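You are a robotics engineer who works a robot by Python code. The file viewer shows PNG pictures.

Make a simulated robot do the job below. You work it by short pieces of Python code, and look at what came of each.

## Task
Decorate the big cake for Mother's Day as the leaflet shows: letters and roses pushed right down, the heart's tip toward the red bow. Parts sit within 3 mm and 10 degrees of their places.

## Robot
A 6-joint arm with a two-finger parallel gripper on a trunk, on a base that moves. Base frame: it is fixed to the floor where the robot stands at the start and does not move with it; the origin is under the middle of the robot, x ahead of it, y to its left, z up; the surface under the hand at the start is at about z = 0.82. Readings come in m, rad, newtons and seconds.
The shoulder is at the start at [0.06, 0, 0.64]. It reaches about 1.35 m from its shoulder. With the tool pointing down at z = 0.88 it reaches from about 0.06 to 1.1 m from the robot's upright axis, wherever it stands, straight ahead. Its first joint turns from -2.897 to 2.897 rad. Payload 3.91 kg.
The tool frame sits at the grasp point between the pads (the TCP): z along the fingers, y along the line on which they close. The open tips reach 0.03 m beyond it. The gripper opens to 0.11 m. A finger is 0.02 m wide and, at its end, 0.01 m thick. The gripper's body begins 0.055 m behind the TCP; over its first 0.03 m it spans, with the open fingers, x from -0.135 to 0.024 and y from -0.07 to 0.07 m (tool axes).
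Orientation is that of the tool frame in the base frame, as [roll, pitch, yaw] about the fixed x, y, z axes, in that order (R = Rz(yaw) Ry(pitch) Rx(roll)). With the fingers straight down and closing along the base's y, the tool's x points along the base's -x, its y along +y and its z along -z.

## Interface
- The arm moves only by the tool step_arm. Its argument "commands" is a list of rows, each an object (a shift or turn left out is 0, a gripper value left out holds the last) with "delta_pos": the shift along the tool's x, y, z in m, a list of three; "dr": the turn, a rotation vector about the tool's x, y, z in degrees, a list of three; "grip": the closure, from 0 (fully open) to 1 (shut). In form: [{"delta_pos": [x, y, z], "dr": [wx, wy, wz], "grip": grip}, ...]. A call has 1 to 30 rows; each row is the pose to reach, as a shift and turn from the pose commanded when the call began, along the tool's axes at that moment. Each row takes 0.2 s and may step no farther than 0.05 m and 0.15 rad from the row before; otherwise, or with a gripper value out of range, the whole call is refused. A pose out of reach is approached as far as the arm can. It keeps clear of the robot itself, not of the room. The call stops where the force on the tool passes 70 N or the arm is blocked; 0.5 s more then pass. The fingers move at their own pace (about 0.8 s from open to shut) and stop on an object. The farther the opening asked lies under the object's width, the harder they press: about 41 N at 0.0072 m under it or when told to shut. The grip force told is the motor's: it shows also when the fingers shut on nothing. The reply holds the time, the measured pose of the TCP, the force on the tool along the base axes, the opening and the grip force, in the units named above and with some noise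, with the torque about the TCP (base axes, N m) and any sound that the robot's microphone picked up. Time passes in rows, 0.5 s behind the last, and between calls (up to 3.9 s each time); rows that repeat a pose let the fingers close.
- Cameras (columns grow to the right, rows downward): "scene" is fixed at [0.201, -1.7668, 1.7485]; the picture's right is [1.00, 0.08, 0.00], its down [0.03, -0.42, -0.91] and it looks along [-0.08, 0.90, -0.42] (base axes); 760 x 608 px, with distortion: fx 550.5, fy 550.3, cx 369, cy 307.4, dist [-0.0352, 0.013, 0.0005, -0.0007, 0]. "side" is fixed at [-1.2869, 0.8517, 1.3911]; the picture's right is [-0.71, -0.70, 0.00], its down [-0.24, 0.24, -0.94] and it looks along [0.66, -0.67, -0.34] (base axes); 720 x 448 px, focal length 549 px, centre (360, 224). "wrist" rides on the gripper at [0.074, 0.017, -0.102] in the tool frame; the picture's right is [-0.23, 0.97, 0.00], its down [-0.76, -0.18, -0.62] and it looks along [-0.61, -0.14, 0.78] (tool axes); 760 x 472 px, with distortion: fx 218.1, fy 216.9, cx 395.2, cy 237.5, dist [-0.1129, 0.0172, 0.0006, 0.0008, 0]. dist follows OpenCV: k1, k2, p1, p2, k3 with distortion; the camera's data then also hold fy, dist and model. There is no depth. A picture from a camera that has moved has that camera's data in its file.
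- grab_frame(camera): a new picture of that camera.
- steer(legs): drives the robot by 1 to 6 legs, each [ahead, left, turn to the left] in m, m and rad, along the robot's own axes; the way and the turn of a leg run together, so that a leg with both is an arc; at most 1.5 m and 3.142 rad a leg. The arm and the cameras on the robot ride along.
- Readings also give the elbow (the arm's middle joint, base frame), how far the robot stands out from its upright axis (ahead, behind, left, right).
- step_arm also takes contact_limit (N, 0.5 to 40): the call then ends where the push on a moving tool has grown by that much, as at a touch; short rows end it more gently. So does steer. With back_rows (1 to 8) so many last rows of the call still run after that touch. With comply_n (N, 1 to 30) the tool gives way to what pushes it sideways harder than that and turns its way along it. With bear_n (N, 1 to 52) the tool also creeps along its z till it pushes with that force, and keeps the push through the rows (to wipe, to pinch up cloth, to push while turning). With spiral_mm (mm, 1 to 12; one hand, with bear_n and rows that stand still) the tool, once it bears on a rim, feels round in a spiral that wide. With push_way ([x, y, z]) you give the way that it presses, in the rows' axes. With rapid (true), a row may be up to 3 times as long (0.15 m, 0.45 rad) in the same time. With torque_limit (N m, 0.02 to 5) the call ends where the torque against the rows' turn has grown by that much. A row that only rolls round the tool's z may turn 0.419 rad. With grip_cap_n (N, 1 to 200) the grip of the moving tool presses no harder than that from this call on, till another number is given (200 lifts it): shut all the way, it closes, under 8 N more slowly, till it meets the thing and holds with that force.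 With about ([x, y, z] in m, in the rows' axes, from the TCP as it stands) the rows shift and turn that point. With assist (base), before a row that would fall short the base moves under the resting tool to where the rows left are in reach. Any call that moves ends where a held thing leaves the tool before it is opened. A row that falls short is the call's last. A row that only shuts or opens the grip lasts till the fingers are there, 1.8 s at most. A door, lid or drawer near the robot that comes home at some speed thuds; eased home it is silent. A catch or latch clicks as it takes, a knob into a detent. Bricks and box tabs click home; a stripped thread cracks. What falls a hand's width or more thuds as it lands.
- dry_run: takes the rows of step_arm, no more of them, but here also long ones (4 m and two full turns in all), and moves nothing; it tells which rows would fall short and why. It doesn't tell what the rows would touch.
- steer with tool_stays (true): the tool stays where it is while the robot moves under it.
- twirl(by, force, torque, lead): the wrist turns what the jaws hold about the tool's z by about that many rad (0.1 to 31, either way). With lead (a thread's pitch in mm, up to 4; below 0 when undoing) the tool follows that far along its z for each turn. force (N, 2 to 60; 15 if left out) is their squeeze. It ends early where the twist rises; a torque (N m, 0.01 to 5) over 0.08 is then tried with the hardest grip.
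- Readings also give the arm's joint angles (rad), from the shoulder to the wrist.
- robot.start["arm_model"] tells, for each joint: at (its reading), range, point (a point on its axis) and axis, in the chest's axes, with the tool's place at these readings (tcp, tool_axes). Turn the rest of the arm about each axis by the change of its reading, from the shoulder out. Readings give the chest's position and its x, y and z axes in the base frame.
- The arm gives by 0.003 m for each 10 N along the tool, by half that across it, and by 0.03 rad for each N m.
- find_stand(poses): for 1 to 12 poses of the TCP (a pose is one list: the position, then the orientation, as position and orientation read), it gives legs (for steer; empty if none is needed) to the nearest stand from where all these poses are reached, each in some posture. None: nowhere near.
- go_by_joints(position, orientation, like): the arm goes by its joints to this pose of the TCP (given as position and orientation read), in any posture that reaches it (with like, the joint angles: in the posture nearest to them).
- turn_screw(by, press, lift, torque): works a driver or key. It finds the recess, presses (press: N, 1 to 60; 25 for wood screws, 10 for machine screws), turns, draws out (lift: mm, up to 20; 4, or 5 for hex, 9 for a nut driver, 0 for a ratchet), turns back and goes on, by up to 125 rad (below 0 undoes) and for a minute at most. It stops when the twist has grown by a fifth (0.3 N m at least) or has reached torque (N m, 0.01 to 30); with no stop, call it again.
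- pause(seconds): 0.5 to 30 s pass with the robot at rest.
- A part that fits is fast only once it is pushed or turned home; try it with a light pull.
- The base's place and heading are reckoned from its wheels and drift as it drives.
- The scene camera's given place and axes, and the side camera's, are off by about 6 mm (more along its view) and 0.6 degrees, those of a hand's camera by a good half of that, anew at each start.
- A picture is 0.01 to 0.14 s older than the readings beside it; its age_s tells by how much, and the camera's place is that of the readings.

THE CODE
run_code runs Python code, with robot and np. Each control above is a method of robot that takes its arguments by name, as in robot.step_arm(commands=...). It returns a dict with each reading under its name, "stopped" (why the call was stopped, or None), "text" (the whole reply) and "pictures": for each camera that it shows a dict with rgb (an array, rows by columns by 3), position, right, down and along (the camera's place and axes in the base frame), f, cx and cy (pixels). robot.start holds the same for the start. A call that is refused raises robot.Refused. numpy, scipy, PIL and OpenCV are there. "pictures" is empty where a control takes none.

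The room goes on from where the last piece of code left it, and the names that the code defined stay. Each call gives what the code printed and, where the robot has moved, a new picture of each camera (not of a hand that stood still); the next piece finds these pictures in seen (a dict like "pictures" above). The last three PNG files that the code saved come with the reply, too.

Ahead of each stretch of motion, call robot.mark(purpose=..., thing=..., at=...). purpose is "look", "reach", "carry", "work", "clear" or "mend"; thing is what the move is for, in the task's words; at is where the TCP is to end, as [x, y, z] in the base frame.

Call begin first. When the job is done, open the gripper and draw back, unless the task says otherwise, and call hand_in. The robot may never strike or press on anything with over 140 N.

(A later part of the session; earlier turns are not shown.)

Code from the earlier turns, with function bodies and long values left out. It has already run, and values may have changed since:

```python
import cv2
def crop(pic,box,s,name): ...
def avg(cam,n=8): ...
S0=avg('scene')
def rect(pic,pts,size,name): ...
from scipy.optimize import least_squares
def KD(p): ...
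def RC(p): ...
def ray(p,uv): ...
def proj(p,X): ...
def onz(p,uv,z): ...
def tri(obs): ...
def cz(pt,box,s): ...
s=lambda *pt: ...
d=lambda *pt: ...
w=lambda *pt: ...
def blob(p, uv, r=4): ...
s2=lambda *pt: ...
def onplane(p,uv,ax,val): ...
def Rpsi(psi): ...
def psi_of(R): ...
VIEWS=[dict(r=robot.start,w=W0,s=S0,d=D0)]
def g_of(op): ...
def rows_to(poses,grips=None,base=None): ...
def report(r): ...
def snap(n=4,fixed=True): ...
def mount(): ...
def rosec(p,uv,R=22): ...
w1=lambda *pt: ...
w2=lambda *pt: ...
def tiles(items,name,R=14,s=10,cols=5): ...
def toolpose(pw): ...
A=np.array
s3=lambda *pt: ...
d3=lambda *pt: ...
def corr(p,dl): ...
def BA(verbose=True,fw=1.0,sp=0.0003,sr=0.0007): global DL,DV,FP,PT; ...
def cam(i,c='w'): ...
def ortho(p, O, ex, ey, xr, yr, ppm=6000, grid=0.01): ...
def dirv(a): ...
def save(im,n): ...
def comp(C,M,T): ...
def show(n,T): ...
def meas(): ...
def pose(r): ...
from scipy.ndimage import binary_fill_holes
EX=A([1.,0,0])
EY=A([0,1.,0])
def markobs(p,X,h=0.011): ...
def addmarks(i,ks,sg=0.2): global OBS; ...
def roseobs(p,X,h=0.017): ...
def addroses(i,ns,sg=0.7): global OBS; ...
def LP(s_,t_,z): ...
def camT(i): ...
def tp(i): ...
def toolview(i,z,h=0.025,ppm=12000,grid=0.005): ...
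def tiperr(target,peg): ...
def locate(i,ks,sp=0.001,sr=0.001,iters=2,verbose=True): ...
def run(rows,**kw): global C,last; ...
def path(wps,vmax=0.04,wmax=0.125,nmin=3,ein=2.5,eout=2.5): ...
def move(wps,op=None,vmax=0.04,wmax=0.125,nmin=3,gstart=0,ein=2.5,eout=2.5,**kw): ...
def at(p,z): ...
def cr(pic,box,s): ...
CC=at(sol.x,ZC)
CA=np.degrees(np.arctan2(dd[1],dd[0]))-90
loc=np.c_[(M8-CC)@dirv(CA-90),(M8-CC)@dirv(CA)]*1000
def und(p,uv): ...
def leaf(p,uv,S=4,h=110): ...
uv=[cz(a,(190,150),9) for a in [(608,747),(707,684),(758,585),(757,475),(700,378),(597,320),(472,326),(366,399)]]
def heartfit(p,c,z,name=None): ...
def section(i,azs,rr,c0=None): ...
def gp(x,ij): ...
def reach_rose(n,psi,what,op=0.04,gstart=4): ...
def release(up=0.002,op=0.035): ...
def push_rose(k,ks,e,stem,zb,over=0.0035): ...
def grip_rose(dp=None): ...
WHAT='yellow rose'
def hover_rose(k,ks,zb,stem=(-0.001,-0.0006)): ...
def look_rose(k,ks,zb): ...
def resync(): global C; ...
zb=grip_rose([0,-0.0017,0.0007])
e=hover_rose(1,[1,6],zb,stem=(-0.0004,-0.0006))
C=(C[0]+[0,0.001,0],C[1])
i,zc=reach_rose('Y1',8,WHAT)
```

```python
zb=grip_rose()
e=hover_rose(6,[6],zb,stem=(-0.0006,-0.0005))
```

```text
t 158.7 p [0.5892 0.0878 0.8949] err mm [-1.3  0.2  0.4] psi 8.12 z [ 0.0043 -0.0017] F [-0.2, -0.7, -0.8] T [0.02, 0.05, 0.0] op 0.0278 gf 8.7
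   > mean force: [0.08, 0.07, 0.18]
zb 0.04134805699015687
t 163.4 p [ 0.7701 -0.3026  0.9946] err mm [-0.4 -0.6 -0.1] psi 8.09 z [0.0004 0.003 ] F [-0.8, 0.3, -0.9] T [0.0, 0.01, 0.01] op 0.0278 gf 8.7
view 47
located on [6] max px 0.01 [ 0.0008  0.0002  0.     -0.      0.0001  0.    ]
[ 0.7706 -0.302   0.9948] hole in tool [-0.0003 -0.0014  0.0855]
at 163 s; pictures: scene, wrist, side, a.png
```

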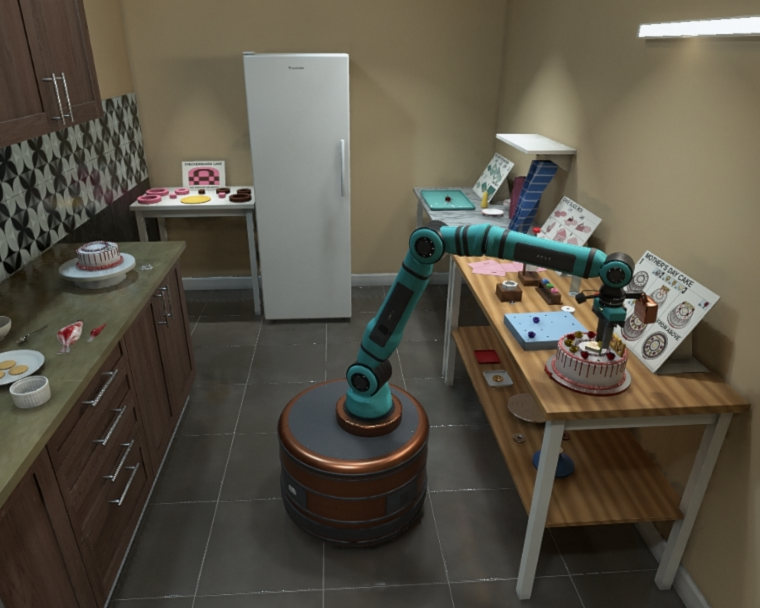

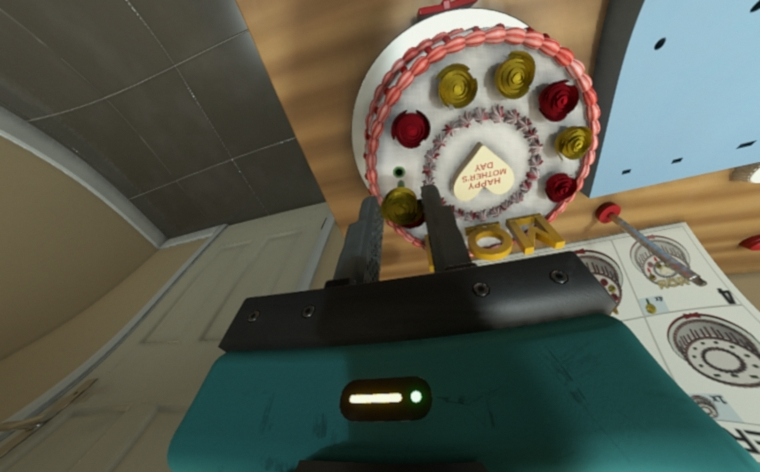

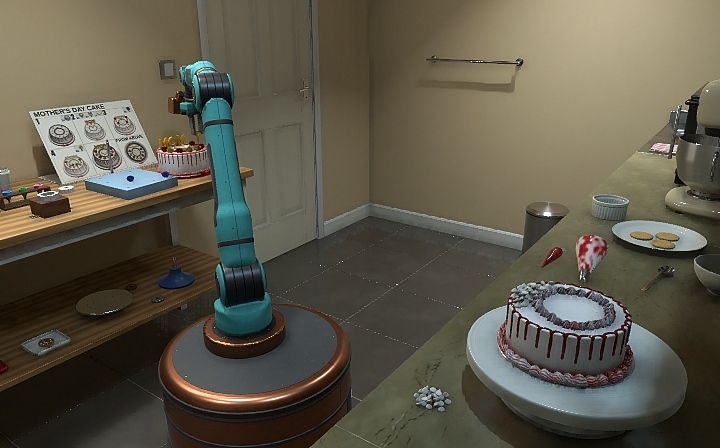

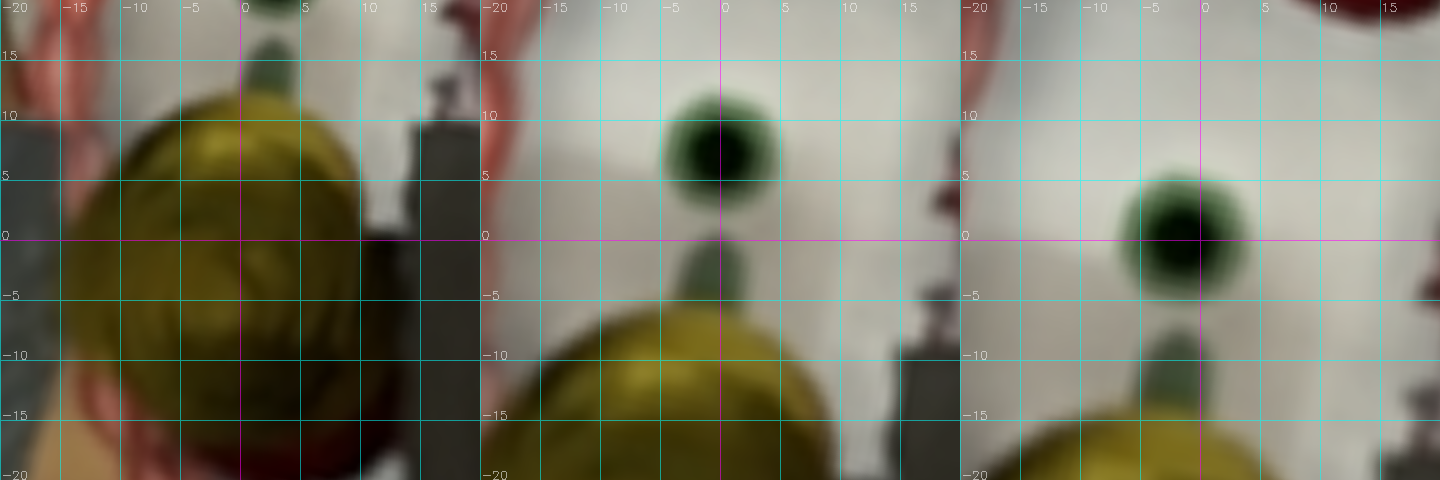

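```python
e2=push_rose(6,[],A([0.0002,-0.0014,e[2]]),(-0.0005,-0.0004),zb,over=0.004)
```

```text
t 166.2 p [ 0.7707 -0.304   0.9488] err mm [ 0.7 -1.1  2.3] psi 8.08 z [0.0024 0.0044] F [-0.9, 0.2, 5.6] T [-0.03, -0.01, 0.03] op 0.0278 gf 8.5
view 48
by readings
[ 0.7707 -0.3039  0.9481] hole in tool [-0.0004  0.0006  0.0388]
at 168 s; pictures: scene, wrist, side, a.png, b.png
```

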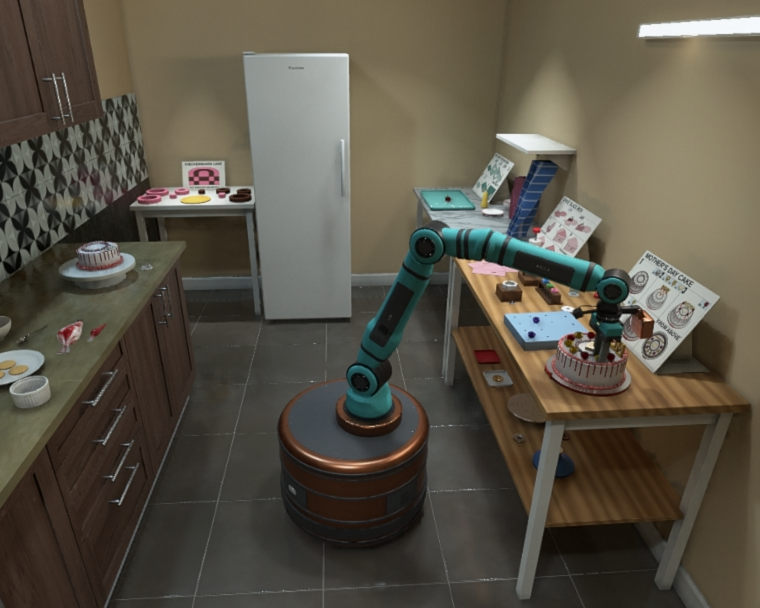

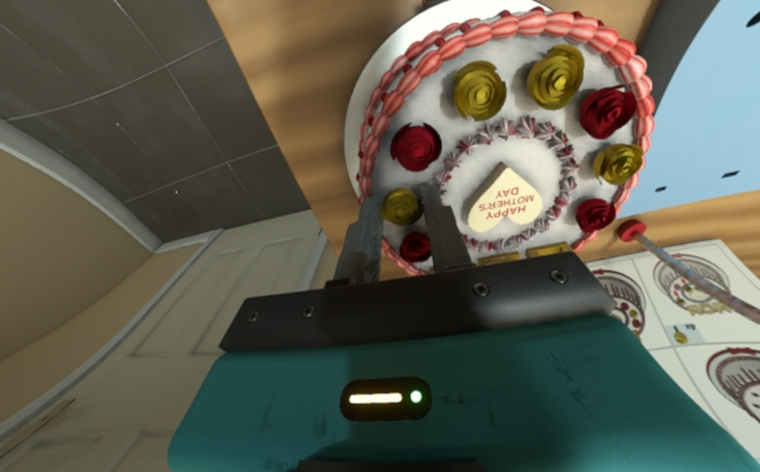

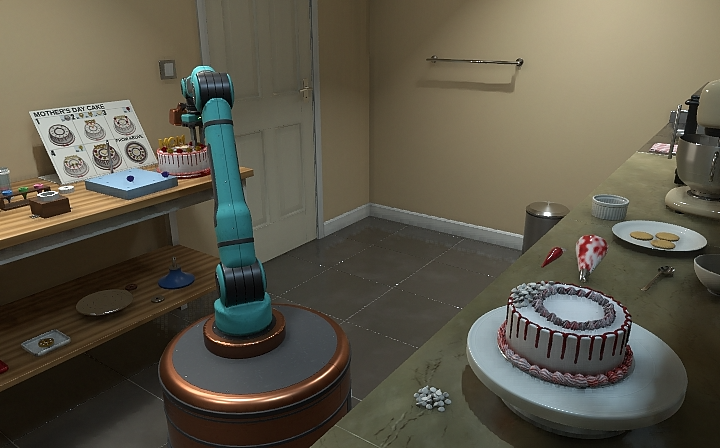

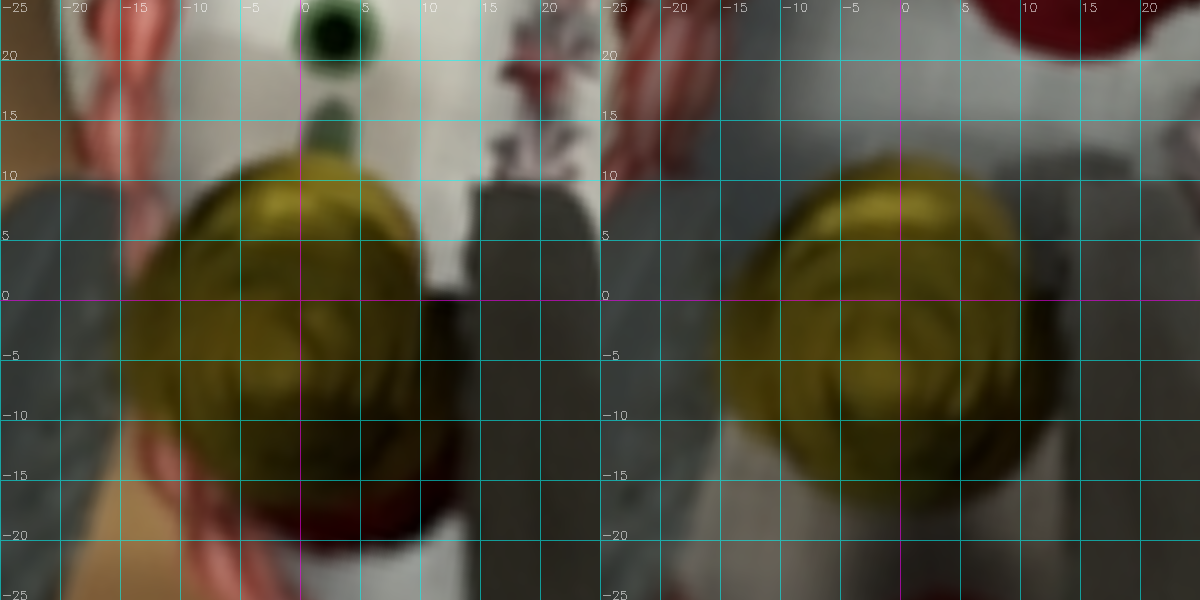

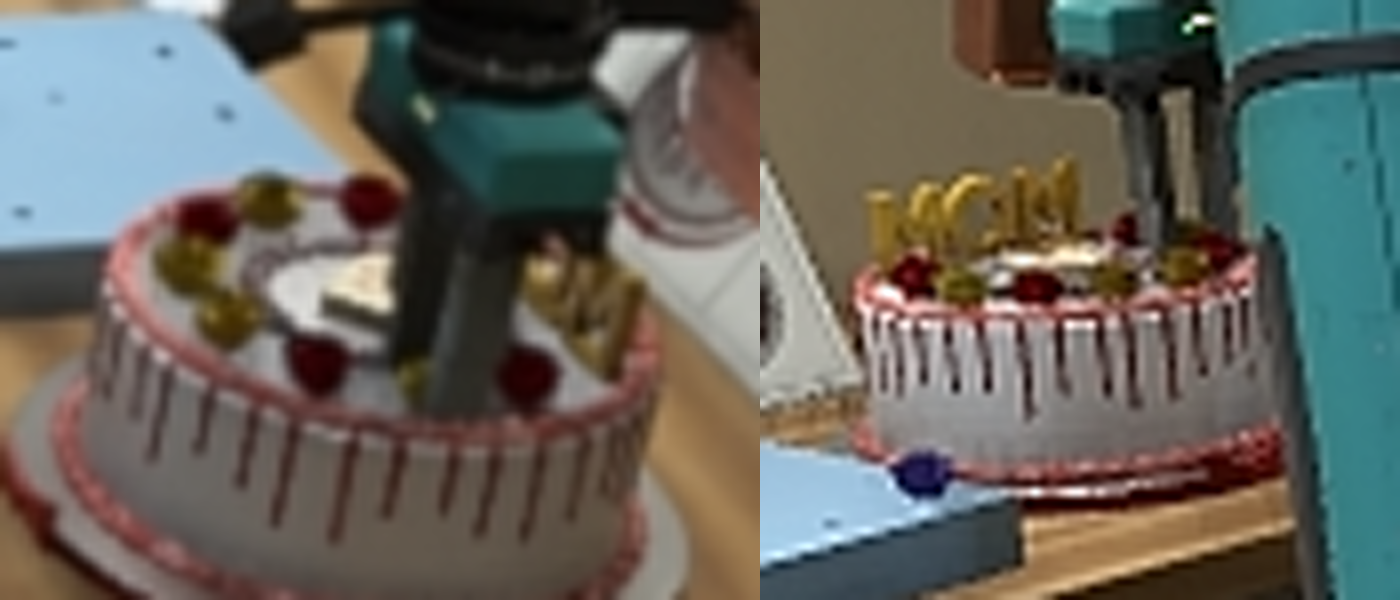

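```python
release(0.004)
robot.mark(purpose='clear',thing='cake',at=[0.715,-0.25,1.07])
move([(at(C[0],1.0),C[1]),([0.715,-0.25,1.07],Rpsi(8))],op=0.11,gstart=4,ein=4,eout=4)
v=snap(8); i=len(VIEWS)-1
save(ortho(cam(i),CC+[0,0,0.011],dirv(CA-90),dirv(CA),(-0.125,0.125),(-0.16,0.125),3500,0.02),'a.png')
save(np.hstack([cr(v['s'],(540,310,640,400),8),cr(v['d'],(140,105,230,195),8)]),'b.png')
save(np.vstack([np.clip(np.abs(v['s']['rgb'].astype(int)-S0['rgb'])[180:440,420:760]*3,0,255).astype(np.uint8).repeat(2,0).repeat(2,1),cr(v['s'],(420,180,760,440),2)]),'c.png')
```

```text
t 168.3 p [ 0.7704 -0.304   0.9502] err mm [ 0.4 -1.  -0.4] psi 8.12 z [0.0022 0.0059] F [0.2, 1.5, 0.9] T [0.01, 0.0, 0.01] op 0.0347 gf 0.0
t 170.4 p [ 0.714  -0.2493  1.0691] err mm [-1.   0.7 -0.9] psi 8.17 z [0.0029 0.0047] F [0.0, 0.9, 0.6] T [-0.04, 0.0, -0.02] op 0.11 gf 0.1
view 49
at 170 s; pictures: scene, wrist, side, a.png, b.png, c.png
```

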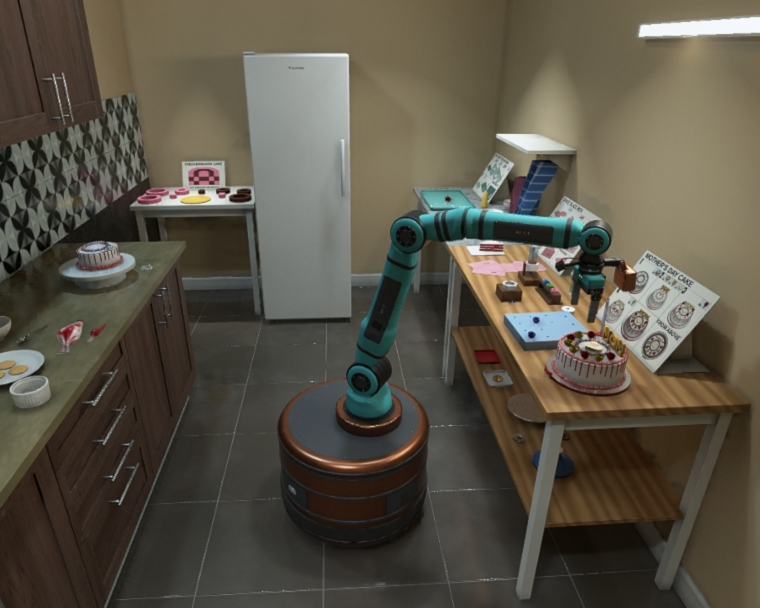

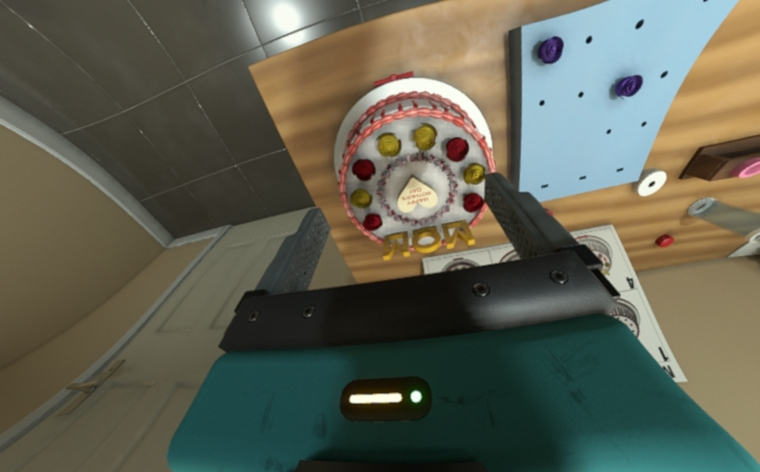

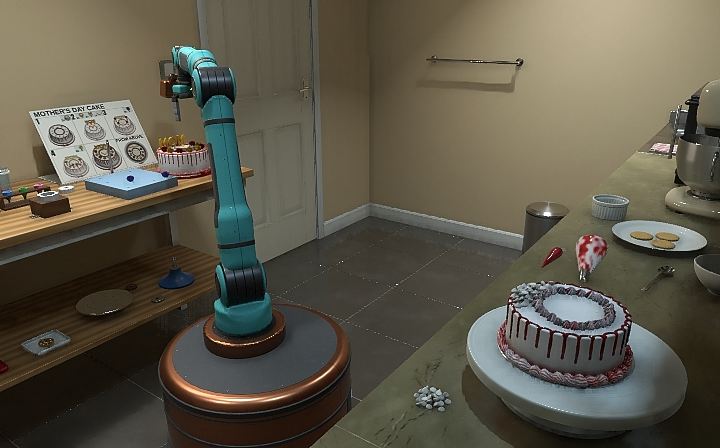

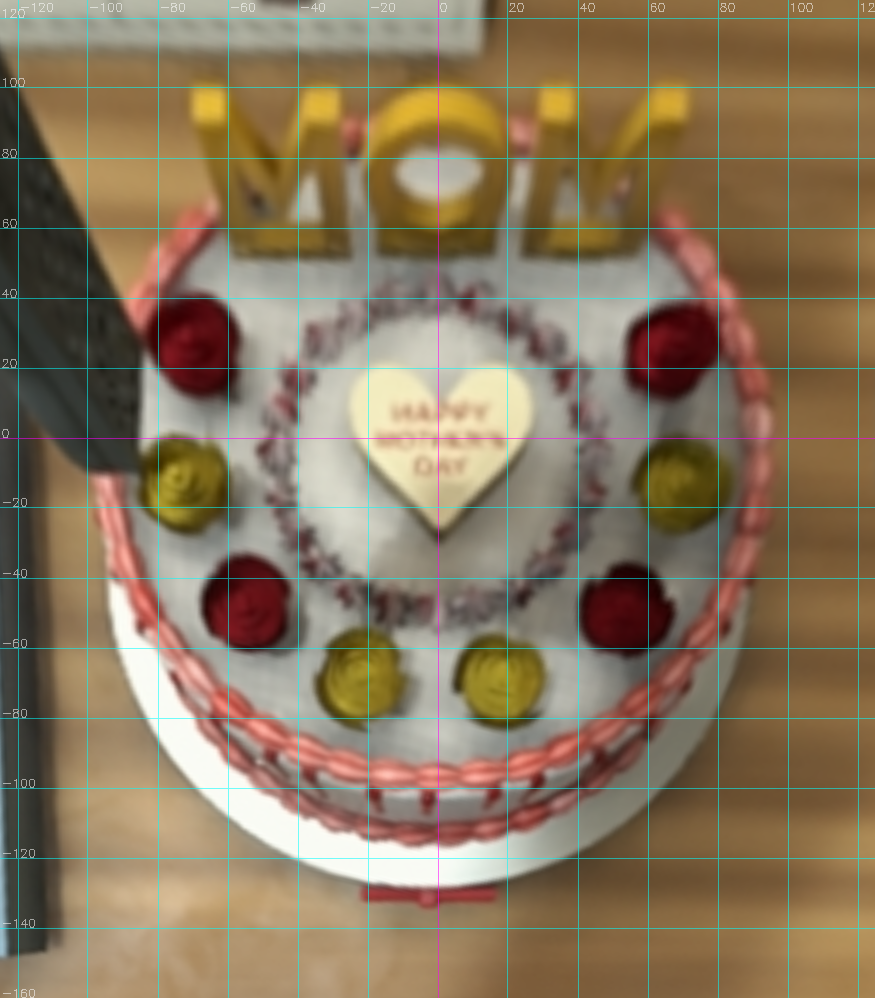

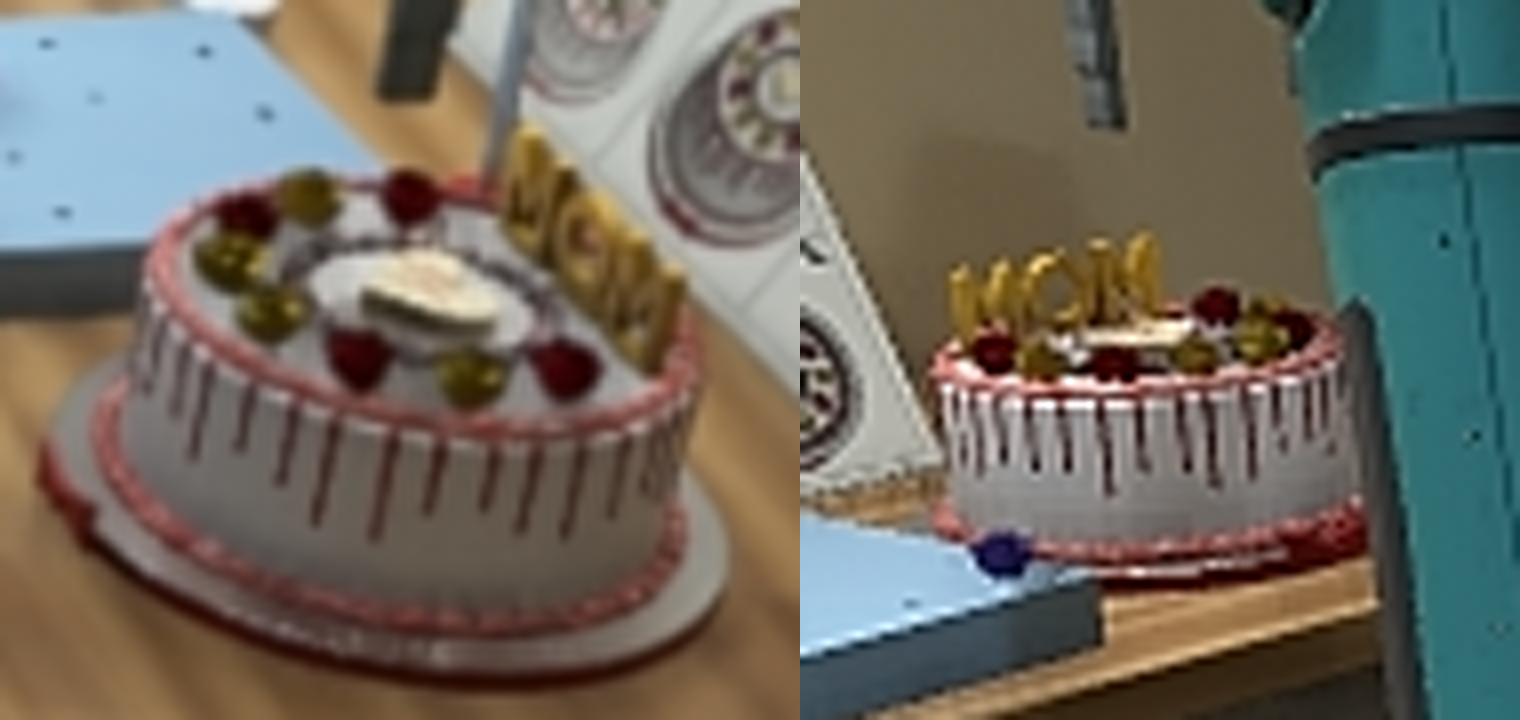

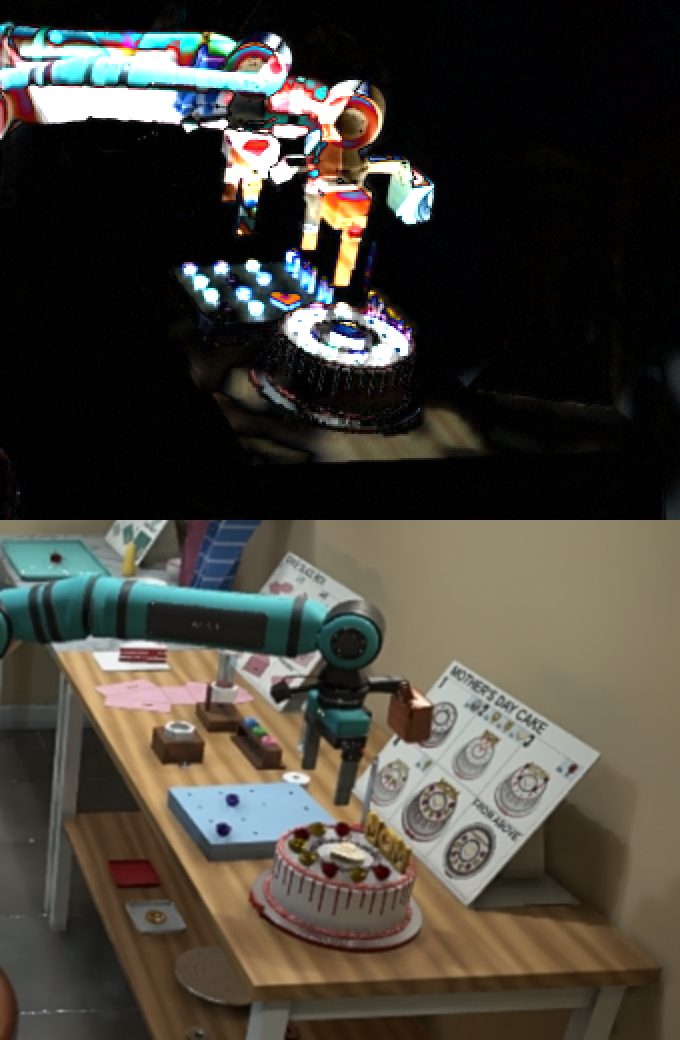

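```python
from scipy.ndimage import gaussian_filter, map_coordinates
# register later views on the outer piped ring + letters' feet, against view 29 (located on the holes)
def top(i,z,h=0.11,ppm=3000,dv=None):
    c=cam(i) if dv is None else corr(VIEWS[i]['w'],DL['w']+dv)
    return ortho(c,CC+[0,0,z],dirv(CA-90),dirv(CA),(-h,h),(-h,h),ppm,0)
def heartpos(i):
    ppm=8000;h=0.034; f=top(i,0.010,h,ppm).astype(float); yv=f[...,0]+f[...,1]-1.6*f[...,2]
    n=len(f); Y,X=np.mgrid[:n,:n]; X=X/ppm*1000-34; Y=34-Y/ppm*1000
    hi=np.median(yv[(abs(abs(X)-16)<4)&(abs(Y-16)<3)]); lo=np.median(yv[(abs(X)>22)&(Y<-15)&(np.hypot(X,Y)<36)])
    m=binary_fill_holes(cv2.morphologyEx((yv>(hi+lo)/2).astype(np.uint8),cv2.MORPH_CLOSE,np.ones((9,9)))).astype(np.uint8)
    k,L=cv2.connectedComponents(m); m=L==L[n//2,n//2]
    print(i,'x %.1f %.1f y %.1f %.1f centroid %.2f %.2f'%(X[m].min(),X[m].max(),Y[m].min(),Y[m].max(),X[m].mean(),Y[m].mean()))
    return m
for j in (29,30,32,33,35,36,44,47,48,49): heartpos(j)
def rose2(p,X,h=0.018):
    ppm=5000; d_=X-p['position']; d_/=np.linalg.norm(d_); ex=np.cross(d_,EY if abs(d_[1])<0.8 else EX); ex/=np.linalg.norm(ex); ey=np.cross(ex,d_)
    a=ortho(p,X,ex,ey,(-h,h),(-h,h),ppm,0).astype(float); n=len(a)
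    yy,xx=np.mgrid[:n,:n]; cir=np.hypot(xx-n/2,yy-n/2)<0.0165*ppm
    m=binary_fill_holes(cv2.morphologyEx(((a[...,2]<0.55*a[...,0])&(a[...,2]<55)&cir).astype(np.uint8),cv2.MORPH_OPEN,np.ones((11,11))))
    yy,xx=np.nonzero(m); return proj(p,X+ex*(xx.mean()/ppm-h)+ey*(h-yy.mean()/ppm))
VS={0:[47,49],1:[47,49],2:[44,47,49],3:[44,47,49],4:[41,44,47,49],5:[29,35,41,44,47,49],6:[49],7:[32,35,41,44,49]}
for k in range(8):
    X=PT['m%d'%k]+[0,0,0.0117]; cs=[cam(j) for j in VS[k]]+([cam(49,'s')] if k in(0,1,4,5,6,7) else [cam(37 if k==2 else 43,'s')])
    P_,r_=tri([(c,rose2(c,X)) for c in cs]); print('rose',k,((P_-X)*1000).round(1))
def g(i,z): return ortho(cam(i),CC+[0,0,z],dirv(CA-90),dirv(CA),(-0.055,0.055),(-0.055,0.055),6500,0.01)
save(np.hstack([g(29,0.010),g(47,0.010)]),'a.png')
a=leaf(VIEWS[16]['w'],[(242,256),(255,248),(262,236),(261,222),(253,209),(240,202),(224,203),(209,213)],6.5)
b=leaf(VIEWS[15]['w'],uv,6.5)
n0=int(55*6.5)
save(np.hstack([a[n0:n0+715,n0:n0+715],b[n0:n0+715,n0:n0+715]]),'b.png')
```

```text
29 x -26.2 26.4 y -25.0 21.9 centroid 0.14 2.16
30 x -26.4 26.5 y -25.1 22.1 centroid 0.10 2.23
32 x -24.1 28.2 y -25.0 22.4 centroid 2.00 2.49
33 x -23.9 29.0 y -25.0 22.2 centroid 2.59 2.41
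35 x -24.5 27.9 y -24.1 22.5 centroid 1.74 2.94
36 x -24.4 29.1 y -22.1 25.9 centroid 2.51 5.77
44 x -23.8 28.5 y -24.6 22.0 centroid 2.44 2.37
47 x -25.4 27.4 y -24.9 22.1 centroid 0.99 2.44
48 x -23.5 29.0 y -24.9 21.9 centroid 2.74 2.30
49 x -25.4 27.1 y -24.1 21.9 centroid 0.65 2.45
rose 0 [ 2.2  2.2 -1.2]
rose 1 [-0.2  2.7 -2.6]
rose 2 [0.6 0.8 0.8]
rose 3 [0.5 1.7 1.5]
rose 4 [-0.9  1.4  1.1]
rose 5 [-0.7 -1.1 -0.3]
rose 6 [ 0.2  1.  -1.9]
rose 7 [-0.3  0.4 -0.4]
0.22910246395540135
heart x -25.692307692304098 24.307692307698034 y -22.153846153851788 20.923076923073125 centroid -0.5346545739512172 2.1884040268273783 notch 12.615384615380464
ring [-0.4932 -0.5721 46.8761]
0.27073465829718657
heart x -25.230769230765617 24.461538461544194 y -21.692307692313307 20.461538461534644 centroid -0.1167263045607219 2.191238135106317 notch 12.615384615380464
ring [-0.4457 -0.6371 46.8556]
at 170 s; pictures: a.png, b.png
```

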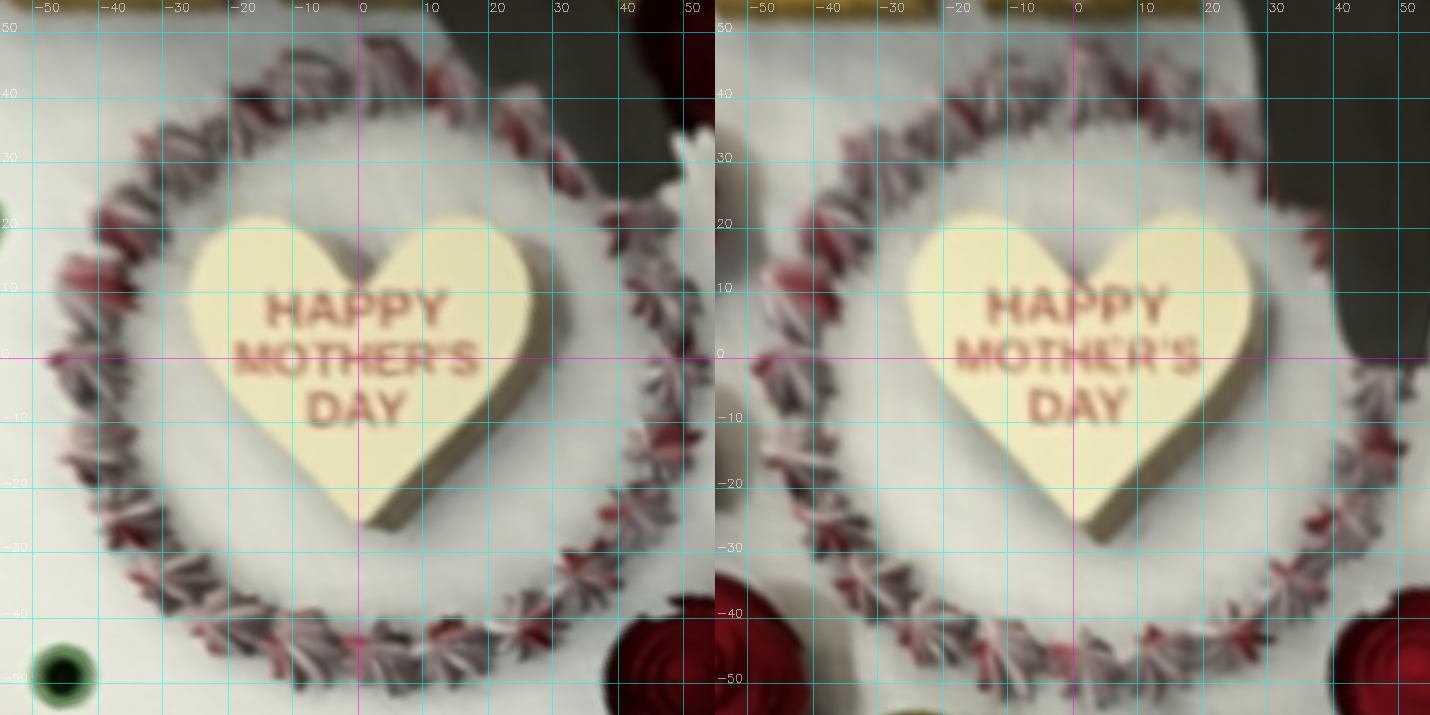

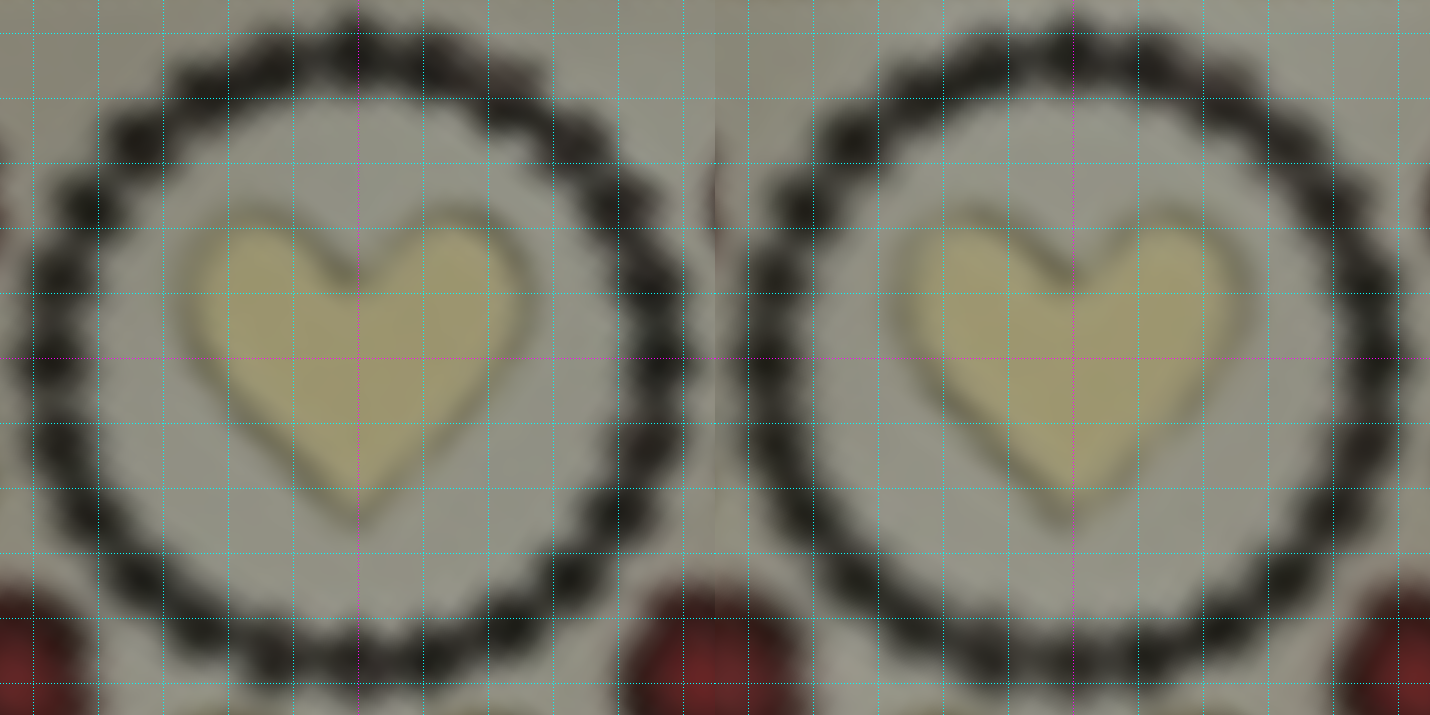

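```python
UX,UY=dirv(CA-90),dirv(CA)
def sample(p,Pn):
    u=proj(p,Pn.reshape(-1,3)); ok=(u[:,0]>1)&(u[:,0]<758)&(u[:,1]>1)&(u[:,1]<300)
    f=np.stack([map_coordinates(p['rgb'][...,c].astype(float),[u[:,1],u[:,0]],order=1) for c in range(3)],1)
    return f,ok
def ringfit(i,Rr=None,z0=0.0037,rt=0.0033):
    p=cam(i); pts=[]
    rs=np.arange(0.086,0.099,0.0001)
    for a in np.arange(0,360,0.75):
        Pn=CC+[0,0,z0]+rs[:,None]*dirv(a); f,ok=sample(p,Pn)
        if not ok.all(): continue
        red=(f[:,0]-f[:,1])/(f[:,0]+5)
        j=np.argmax(red>0.2)
        if j<22 or j>len(rs)-22: continue
        if red[j-20]>0.08 or f[j-20,2]<60 or f[j-20,2]<0.75*f[j-20,0] or f[j+18,0]<95 or f[j+18,2]<28: continue
        pts.append(Pn[j])
    pts=A(pts); o=p['position']; D=pts-o; D/=np.linalg.norm(D,axis=1)[:,None]
    def f(x):
        c=CC+x[0]*UX+x[1]*UY+[0,0,z0+(x[2] if Rr else 0)]; R_=Rr or x[2]
        Q=o+D*((c[2]-o[2])/D[:,2])[:,None]-c; r=np.linalg.norm(Q,axis=1); n=Q/r[:,None]
        dr=(D*n).sum(1); cosang=abs(D[:,2])/np.hypot(dr,D[:,2])
        return ((R_-r)*cosang-rt)/0.0005
    s_=least_squares(f,[0,0,0 if Rr else 0.096],x_scale=0.001,loss='soft_l1')
    return s_.x,len(pts)
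for j in (1,6,7,11,15,20,21,29,30): x,n=ringfit(j); print(j,(x*1000).round(2),n)
RR=np.mean([ringfit(j)[0][2] for j in (6,7,11,20,21,29,30)])
def textim(i,c,z,h):
    f=ortho(cam(i),c+[0,0,z],UX,UY,(-h[0],h[0]),(-h[1],h[1]),10000,0).astype(np.float32)
    return (f[...,0]-f[...,1])/(f[...,0]+10)
tm=textim(22,CC,0.011,(0.0145,0.011))
print('view  cam(x,y,h)   ring dx dy dz   text offset vs ring (z=11)')
RES={}
for j in (22,26,29,30,32,33,35,36,38,39,41,42,44,45,47,48,49):
    x,n=ringfit(j,RR); c=CC+x[0]*UX+x[1]*UY+[0,0,x[2]]
    r_=cv2.matchTemplate(textim(j,c,0.011,(0.0205,0.017)),tm,cv2.TM_CCOEFF_NORMED); _,mx,_,l=cv2.minMaxLoc(r_)
    d_=cam(j)['position']-c; off=A([l[0]/10-6,6-l[1]/10]); RES[j]=(A([d_@UX,d_@UY])/(d_[2]-0.011),off)
    print(j,(A([d_@UX,d_@UY,d_[2]])*1000).round(),(x*1000).round(1),n,off.round(1),round(mx,2))
```

```text
1 [-0.12 -0.06 94.38] 394
6 [ 0.01  0.21 94.58] 392
7 [ 0.02  0.21 94.6 ] 380
11 [-0.15  0.4  94.77] 267
15 [-0.07  0.23 94.52] 220
20 [-0.15  0.03 94.35] 280
21 [-0.09 -0.18 94.27] 257
29 [ 0.28  0.14 94.5 ] 315
30 [ 0.18  0.14 94.16] 194
view  cam(x,y,h)   ring dx dy dz   text offset vs ring (z=11)
22 [-13. -68. 130.] [-0.1 -0.  -0.3] 265 [0.1 0.1] 1.0
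26 [ 101. -105.  167.] [ 0.2 -0.5  0. ] 262 [-1.3  0.7] 0.91
29 [ 83. -48. 177.] [0.3 0.1 0.1] 315 [-0.8 -0.5] 0.95
30 [ 82. -49. 137.] [-0.1  0.3 -0.4] 194 [-0.6 -0.4] 0.96
32 [-44. -46. 177.] [-0.5  0.2  0.5] 182 [ 1.1 -0.5] 0.96
33 [-45. -46. 138.] [-0.3  0.3 -0.2] 133 [ 1.5 -0.4] 0.95
35 [ -12. -110.  176.] [-0.3 -0.1  0.1] 247 [1.  0.3] 0.96
36 [ -15. -110.  137.] [-0.  -0.1  0. ] 206 [1.4 3.3] 0.96
38 [ 96. -75. 181.] [ 0.3 -0.3  0.7] 175 [-0.2  0.2] 0.92
39 [ 93. -76. 137.] [ 0.2  0.1 -0.3] 150 [-0.5  0.3] 0.92
41 [  44. -106.  182.] [-0.1 -0.1  0.5] 209 [0.6 0.2] 0.9
42 [  44. -105.  137.] [ 0.   0.5 -0.7] 162 [0.6 0.5] 0.92
44 [-66. -87. 182.] [-0.2 -0.   0. ] 231 [ 1.5 -0.1] 0.93
45 [-65. -87. 137.] [-0.9 -0.1  0.7] 158 [2.2 0.5] 0.96
47 [ 55. -86. 182.] [ 0.2 -0.5  0.9] 227 [0.3 0. ] 0.95
48 [ 56. -87. 137.] [ 1.7 -0.1 -1. ] 137 [0.  0.5] 0.96
49 [  -4. -133.  257.] [-1.4 -0.4 -0.3] 239 [1.5 0. ] 0.88
at 170 s; pictures: none, as the robot has not moved
```

```python
from scipy.ndimage import distance_transform_edt as edt
def heartmask(i,z=0.012,c=None):
    c=CC if c is None else c
    ppm=8000;h=0.034; f=ortho(cam(i),c+[0,0,z],UX,UY,(-h,h),(-h,h),ppm,0).astype(float); yv=f[...,0]+f[...,1]-1.6*f[...,2]
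    n=len(f); Y,X=np.mgrid[:n,:n]; X=X/8-34; Y=34-Y/8
    hi=np.median(yv[(abs(abs(X)-16)<4)&(abs(Y-15)<3)]); lo=np.median(yv[(abs(X)>22)&(Y<-15)&(np.hypot(X,Y)<36)])
    m=binary_fill_holes(cv2.morphologyEx((yv>(hi+lo)/2).astype(np.uint8),cv2.MORPH_CLOSE,np.ones((9,9)))).astype(np.uint8)
    k,L=cv2.connectedComponents(m); m=L==L[n//2,n//2]; return m,A([X[m].mean(),Y[m].mean()])
for j in (29,30,32,33,35,44,45,47,48,49):
    x,n=ringfit(j,RR); print(j,'centroid by holes/readings',heartmask(j)[1].round(2),'by ring',heartmask(j,c=CC+x[0]*UX+x[1]*UY+[0,0,x[2]])[1].round(2))
m30,g30=heartmask(30); SD=(edt(~m30)-edt(m30))/8
def leaffit(p,uv,S=4,h=100):
    K,D=KD(p); x=und(p,uv); X,Y=np.meshgrid(np.arange(-h,h,1/S),np.arange(h,-h,-1/S))
    for it in range(4):
        H,_=cv2.findHomography(loc,x)
        q=cv2.perspectiveTransform(np.dstack([X,Y]).reshape(-1,1,2),H).reshape(-1,2)
        r2=(q**2).sum(1);k=1+D[0]*r2+D[1]*r2*r2;a,b=q.T
        u=K[0,0]*(a*k+2*D[2]*a*b+D[3]*(r2+2*a*a))+K[0,2]; v=K[1,1]*(b*k+D[2]*(r2+2*b*b)+2*D[3]*a*b)+K[1,2]
        im=cv2.remap(p['rgb'].astype('f4'),u.reshape(X.shape).astype('f4'),v.reshape(X.shape).astype('f4'),cv2.INTER_CUBIC)
        cs=[]
        for c in loc:
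            rr=np.hypot(X-c[0],Y-c[1]); B=im[...,2]; bg=np.median(B[(rr>15)&(rr<17)]); m=(B<0.6*bg)&(rr<16); cs.append([X[m].mean(),Y[m].mean()])
        x=cv2.perspectiveTransform(A(cs).reshape(-1,1,2),H).reshape(-1,2)
    rr=np.hypot(X,Y); G=im[...,1]; bg=np.median(G[(rr>33)&(rr<35)])
    rs=np.arange(37,57,0.1); P_=[]
    for a in np.radians(np.arange(0,360,2)):
        pr=map_coordinates(G,[(h-rs*np.sin(a))*S,(h+rs*np.cos(a))*S],order=1); w_=np.clip(0.75*bg-pr,0,None); r=(w_*rs).sum()/w_.sum(); P_.append([r*np.cos(a),r*np.sin(a)])
    P_=A(P_); rc=least_squares(lambda c:np.hypot(*(P_-c[:2]).T)-c[2],[0,0,46]).x
    sel=rr<33; F=im[sel]; from scipy.special import erf
    def f(t):
        sd=map_coordinates(SD,[(34-(Y[sel]-t[1]+g30[1]))*8,((X[sel]-t[0]+g30[0])+34)*8],order=1,mode='nearest')
        Bm=np.c_[np.ones(len(sd)),erf(sd/2.5),np.exp(-(sd/2.5)**2),sd*np.exp(-(sd/2.5)**2)]
        return (Bm@np.linalg.lstsq(Bm,F,rcond=None)[0]-F).ravel()
    t=least_squares(f,[0.1,2.5],diff_step=0.02).x
    print('leaflet centroid',t.round(2),'ring',rc.round(2),'rel ring',(t-rc[:2]).round(2))
uv16=A([(242,256),(255,248),(262,236),(261,222),(253,209),(240,202),(224,203),(209,213)],float)
LW=A([tri([(cam(15),a),(cam(16),b),(cam(1),cz(c,(230,215),12))])[0] for a,b,c in zip(uv,uv16,[(693,625),(747,532),(743,435),(685,352),(589,310),(479,318),(385,380),(342,477)])])
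for j in (6,7,8,11,13,15,16,17,31,34):
    print(j,end=' ')
    try: leaffit(VIEWS[j]['w'],proj(cam(j),LW))
    except Exception as ex: print('skip')
```

```text
29 centroid by holes/readings [1.12 1.57] by ring [0.85 1.42]
30 centroid by holes/readings [1.38 1.45] by ring [1.19 1.33]
32 centroid by holes/readings [1.44 1.92] by ring [1.77 1.6 ]
33 centroid by holes/readings [1.83 1.67] by ring [2.2  1.44]
35 centroid by holes/readings [1.57 1.58] by ring [1.83 1.64]
44 centroid by holes/readings [1.65 1.34] by ring [1.83 1.34]
45 centroid by holes/readings [1.76 2.21] by ring [2.34 1.83]
47 centroid by holes/readings [1.62 1.41] by ring [1.7  1.43]
48 centroid by holes/readings [3.6  0.91] by ring [1.51 1.7 ]
49 centroid by holes/readings [0.59 1.35] by ring [2.01 1.9 ]
6 leaflet centroid [-0.51  2.19] ring [-0.49 -0.65 46.72] rel ring [-0.01  2.83]
7 leaflet centroid [-0.44  2.44] ring [-0.58 -0.75 46.71] rel ring [0.14 3.2 ]
8 leaflet centroid [-0.46  2.51] ring [-0.54 -0.61 46.78] rel ring [0.08 3.11]
11 leaflet centroid [-0.46  2.55] ring [-0.32 -0.61 46.74] rel ring [-0.15  3.16]
13 code64:22: RuntimeWarning: Mean of empty slice.
  rr=np.hypot(X-c[0],Y-c[1]); B=im[...,2]; bg=np.median(B[(rr>15)&(rr<17)]); m=(B<0.6*bg)&(rr<16); cs.append([X[m].mean(),Y[m].mean()])
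numpy/_core/_methods.py:144: RuntimeWarning: invalid value encountered in scalar divide
  ret = ret.dtype.type(ret / rcount)
code64:27: RuntimeWarning: invalid value encountered in scalar divide
  pr=map_coordinates(G,[(h-rs*np.sin(a))*S,(h+rs*np.cos(a))*S],order=1); w_=np.clip(0.75*bg-pr,0,None); r=(w_*rs).sum()/w_.sum(); P_.append([r*np.cos(a),r*np.sin(a)])
skip
15 leaflet centroid [-0.42  2.3 ] ring [-0.44 -0.66 46.73] rel ring [0.02 2.96]
16 leaflet centroid [-0.63  2.37] ring [-0.54 -0.6  46.75] rel ring [-0.09  2.97]
17 leaflet centroid [-0.63  2.43] ring [-0.55 -0.57 46.75] rel ring [-0.08  3.  ]
31 leaflet centroid [0.23 1.65] ring [-0.32 -1.29 47.07] rel ring [0.56 2.94]
34 leaflet centroid [-0.3   2.24] ring [-0.39 -0.63 46.69] rel ring [0.09 2.87]
at 170 s; pictures: none, as the robot has not moved
```

Request:
hand_in()

```text
Handed in.
```

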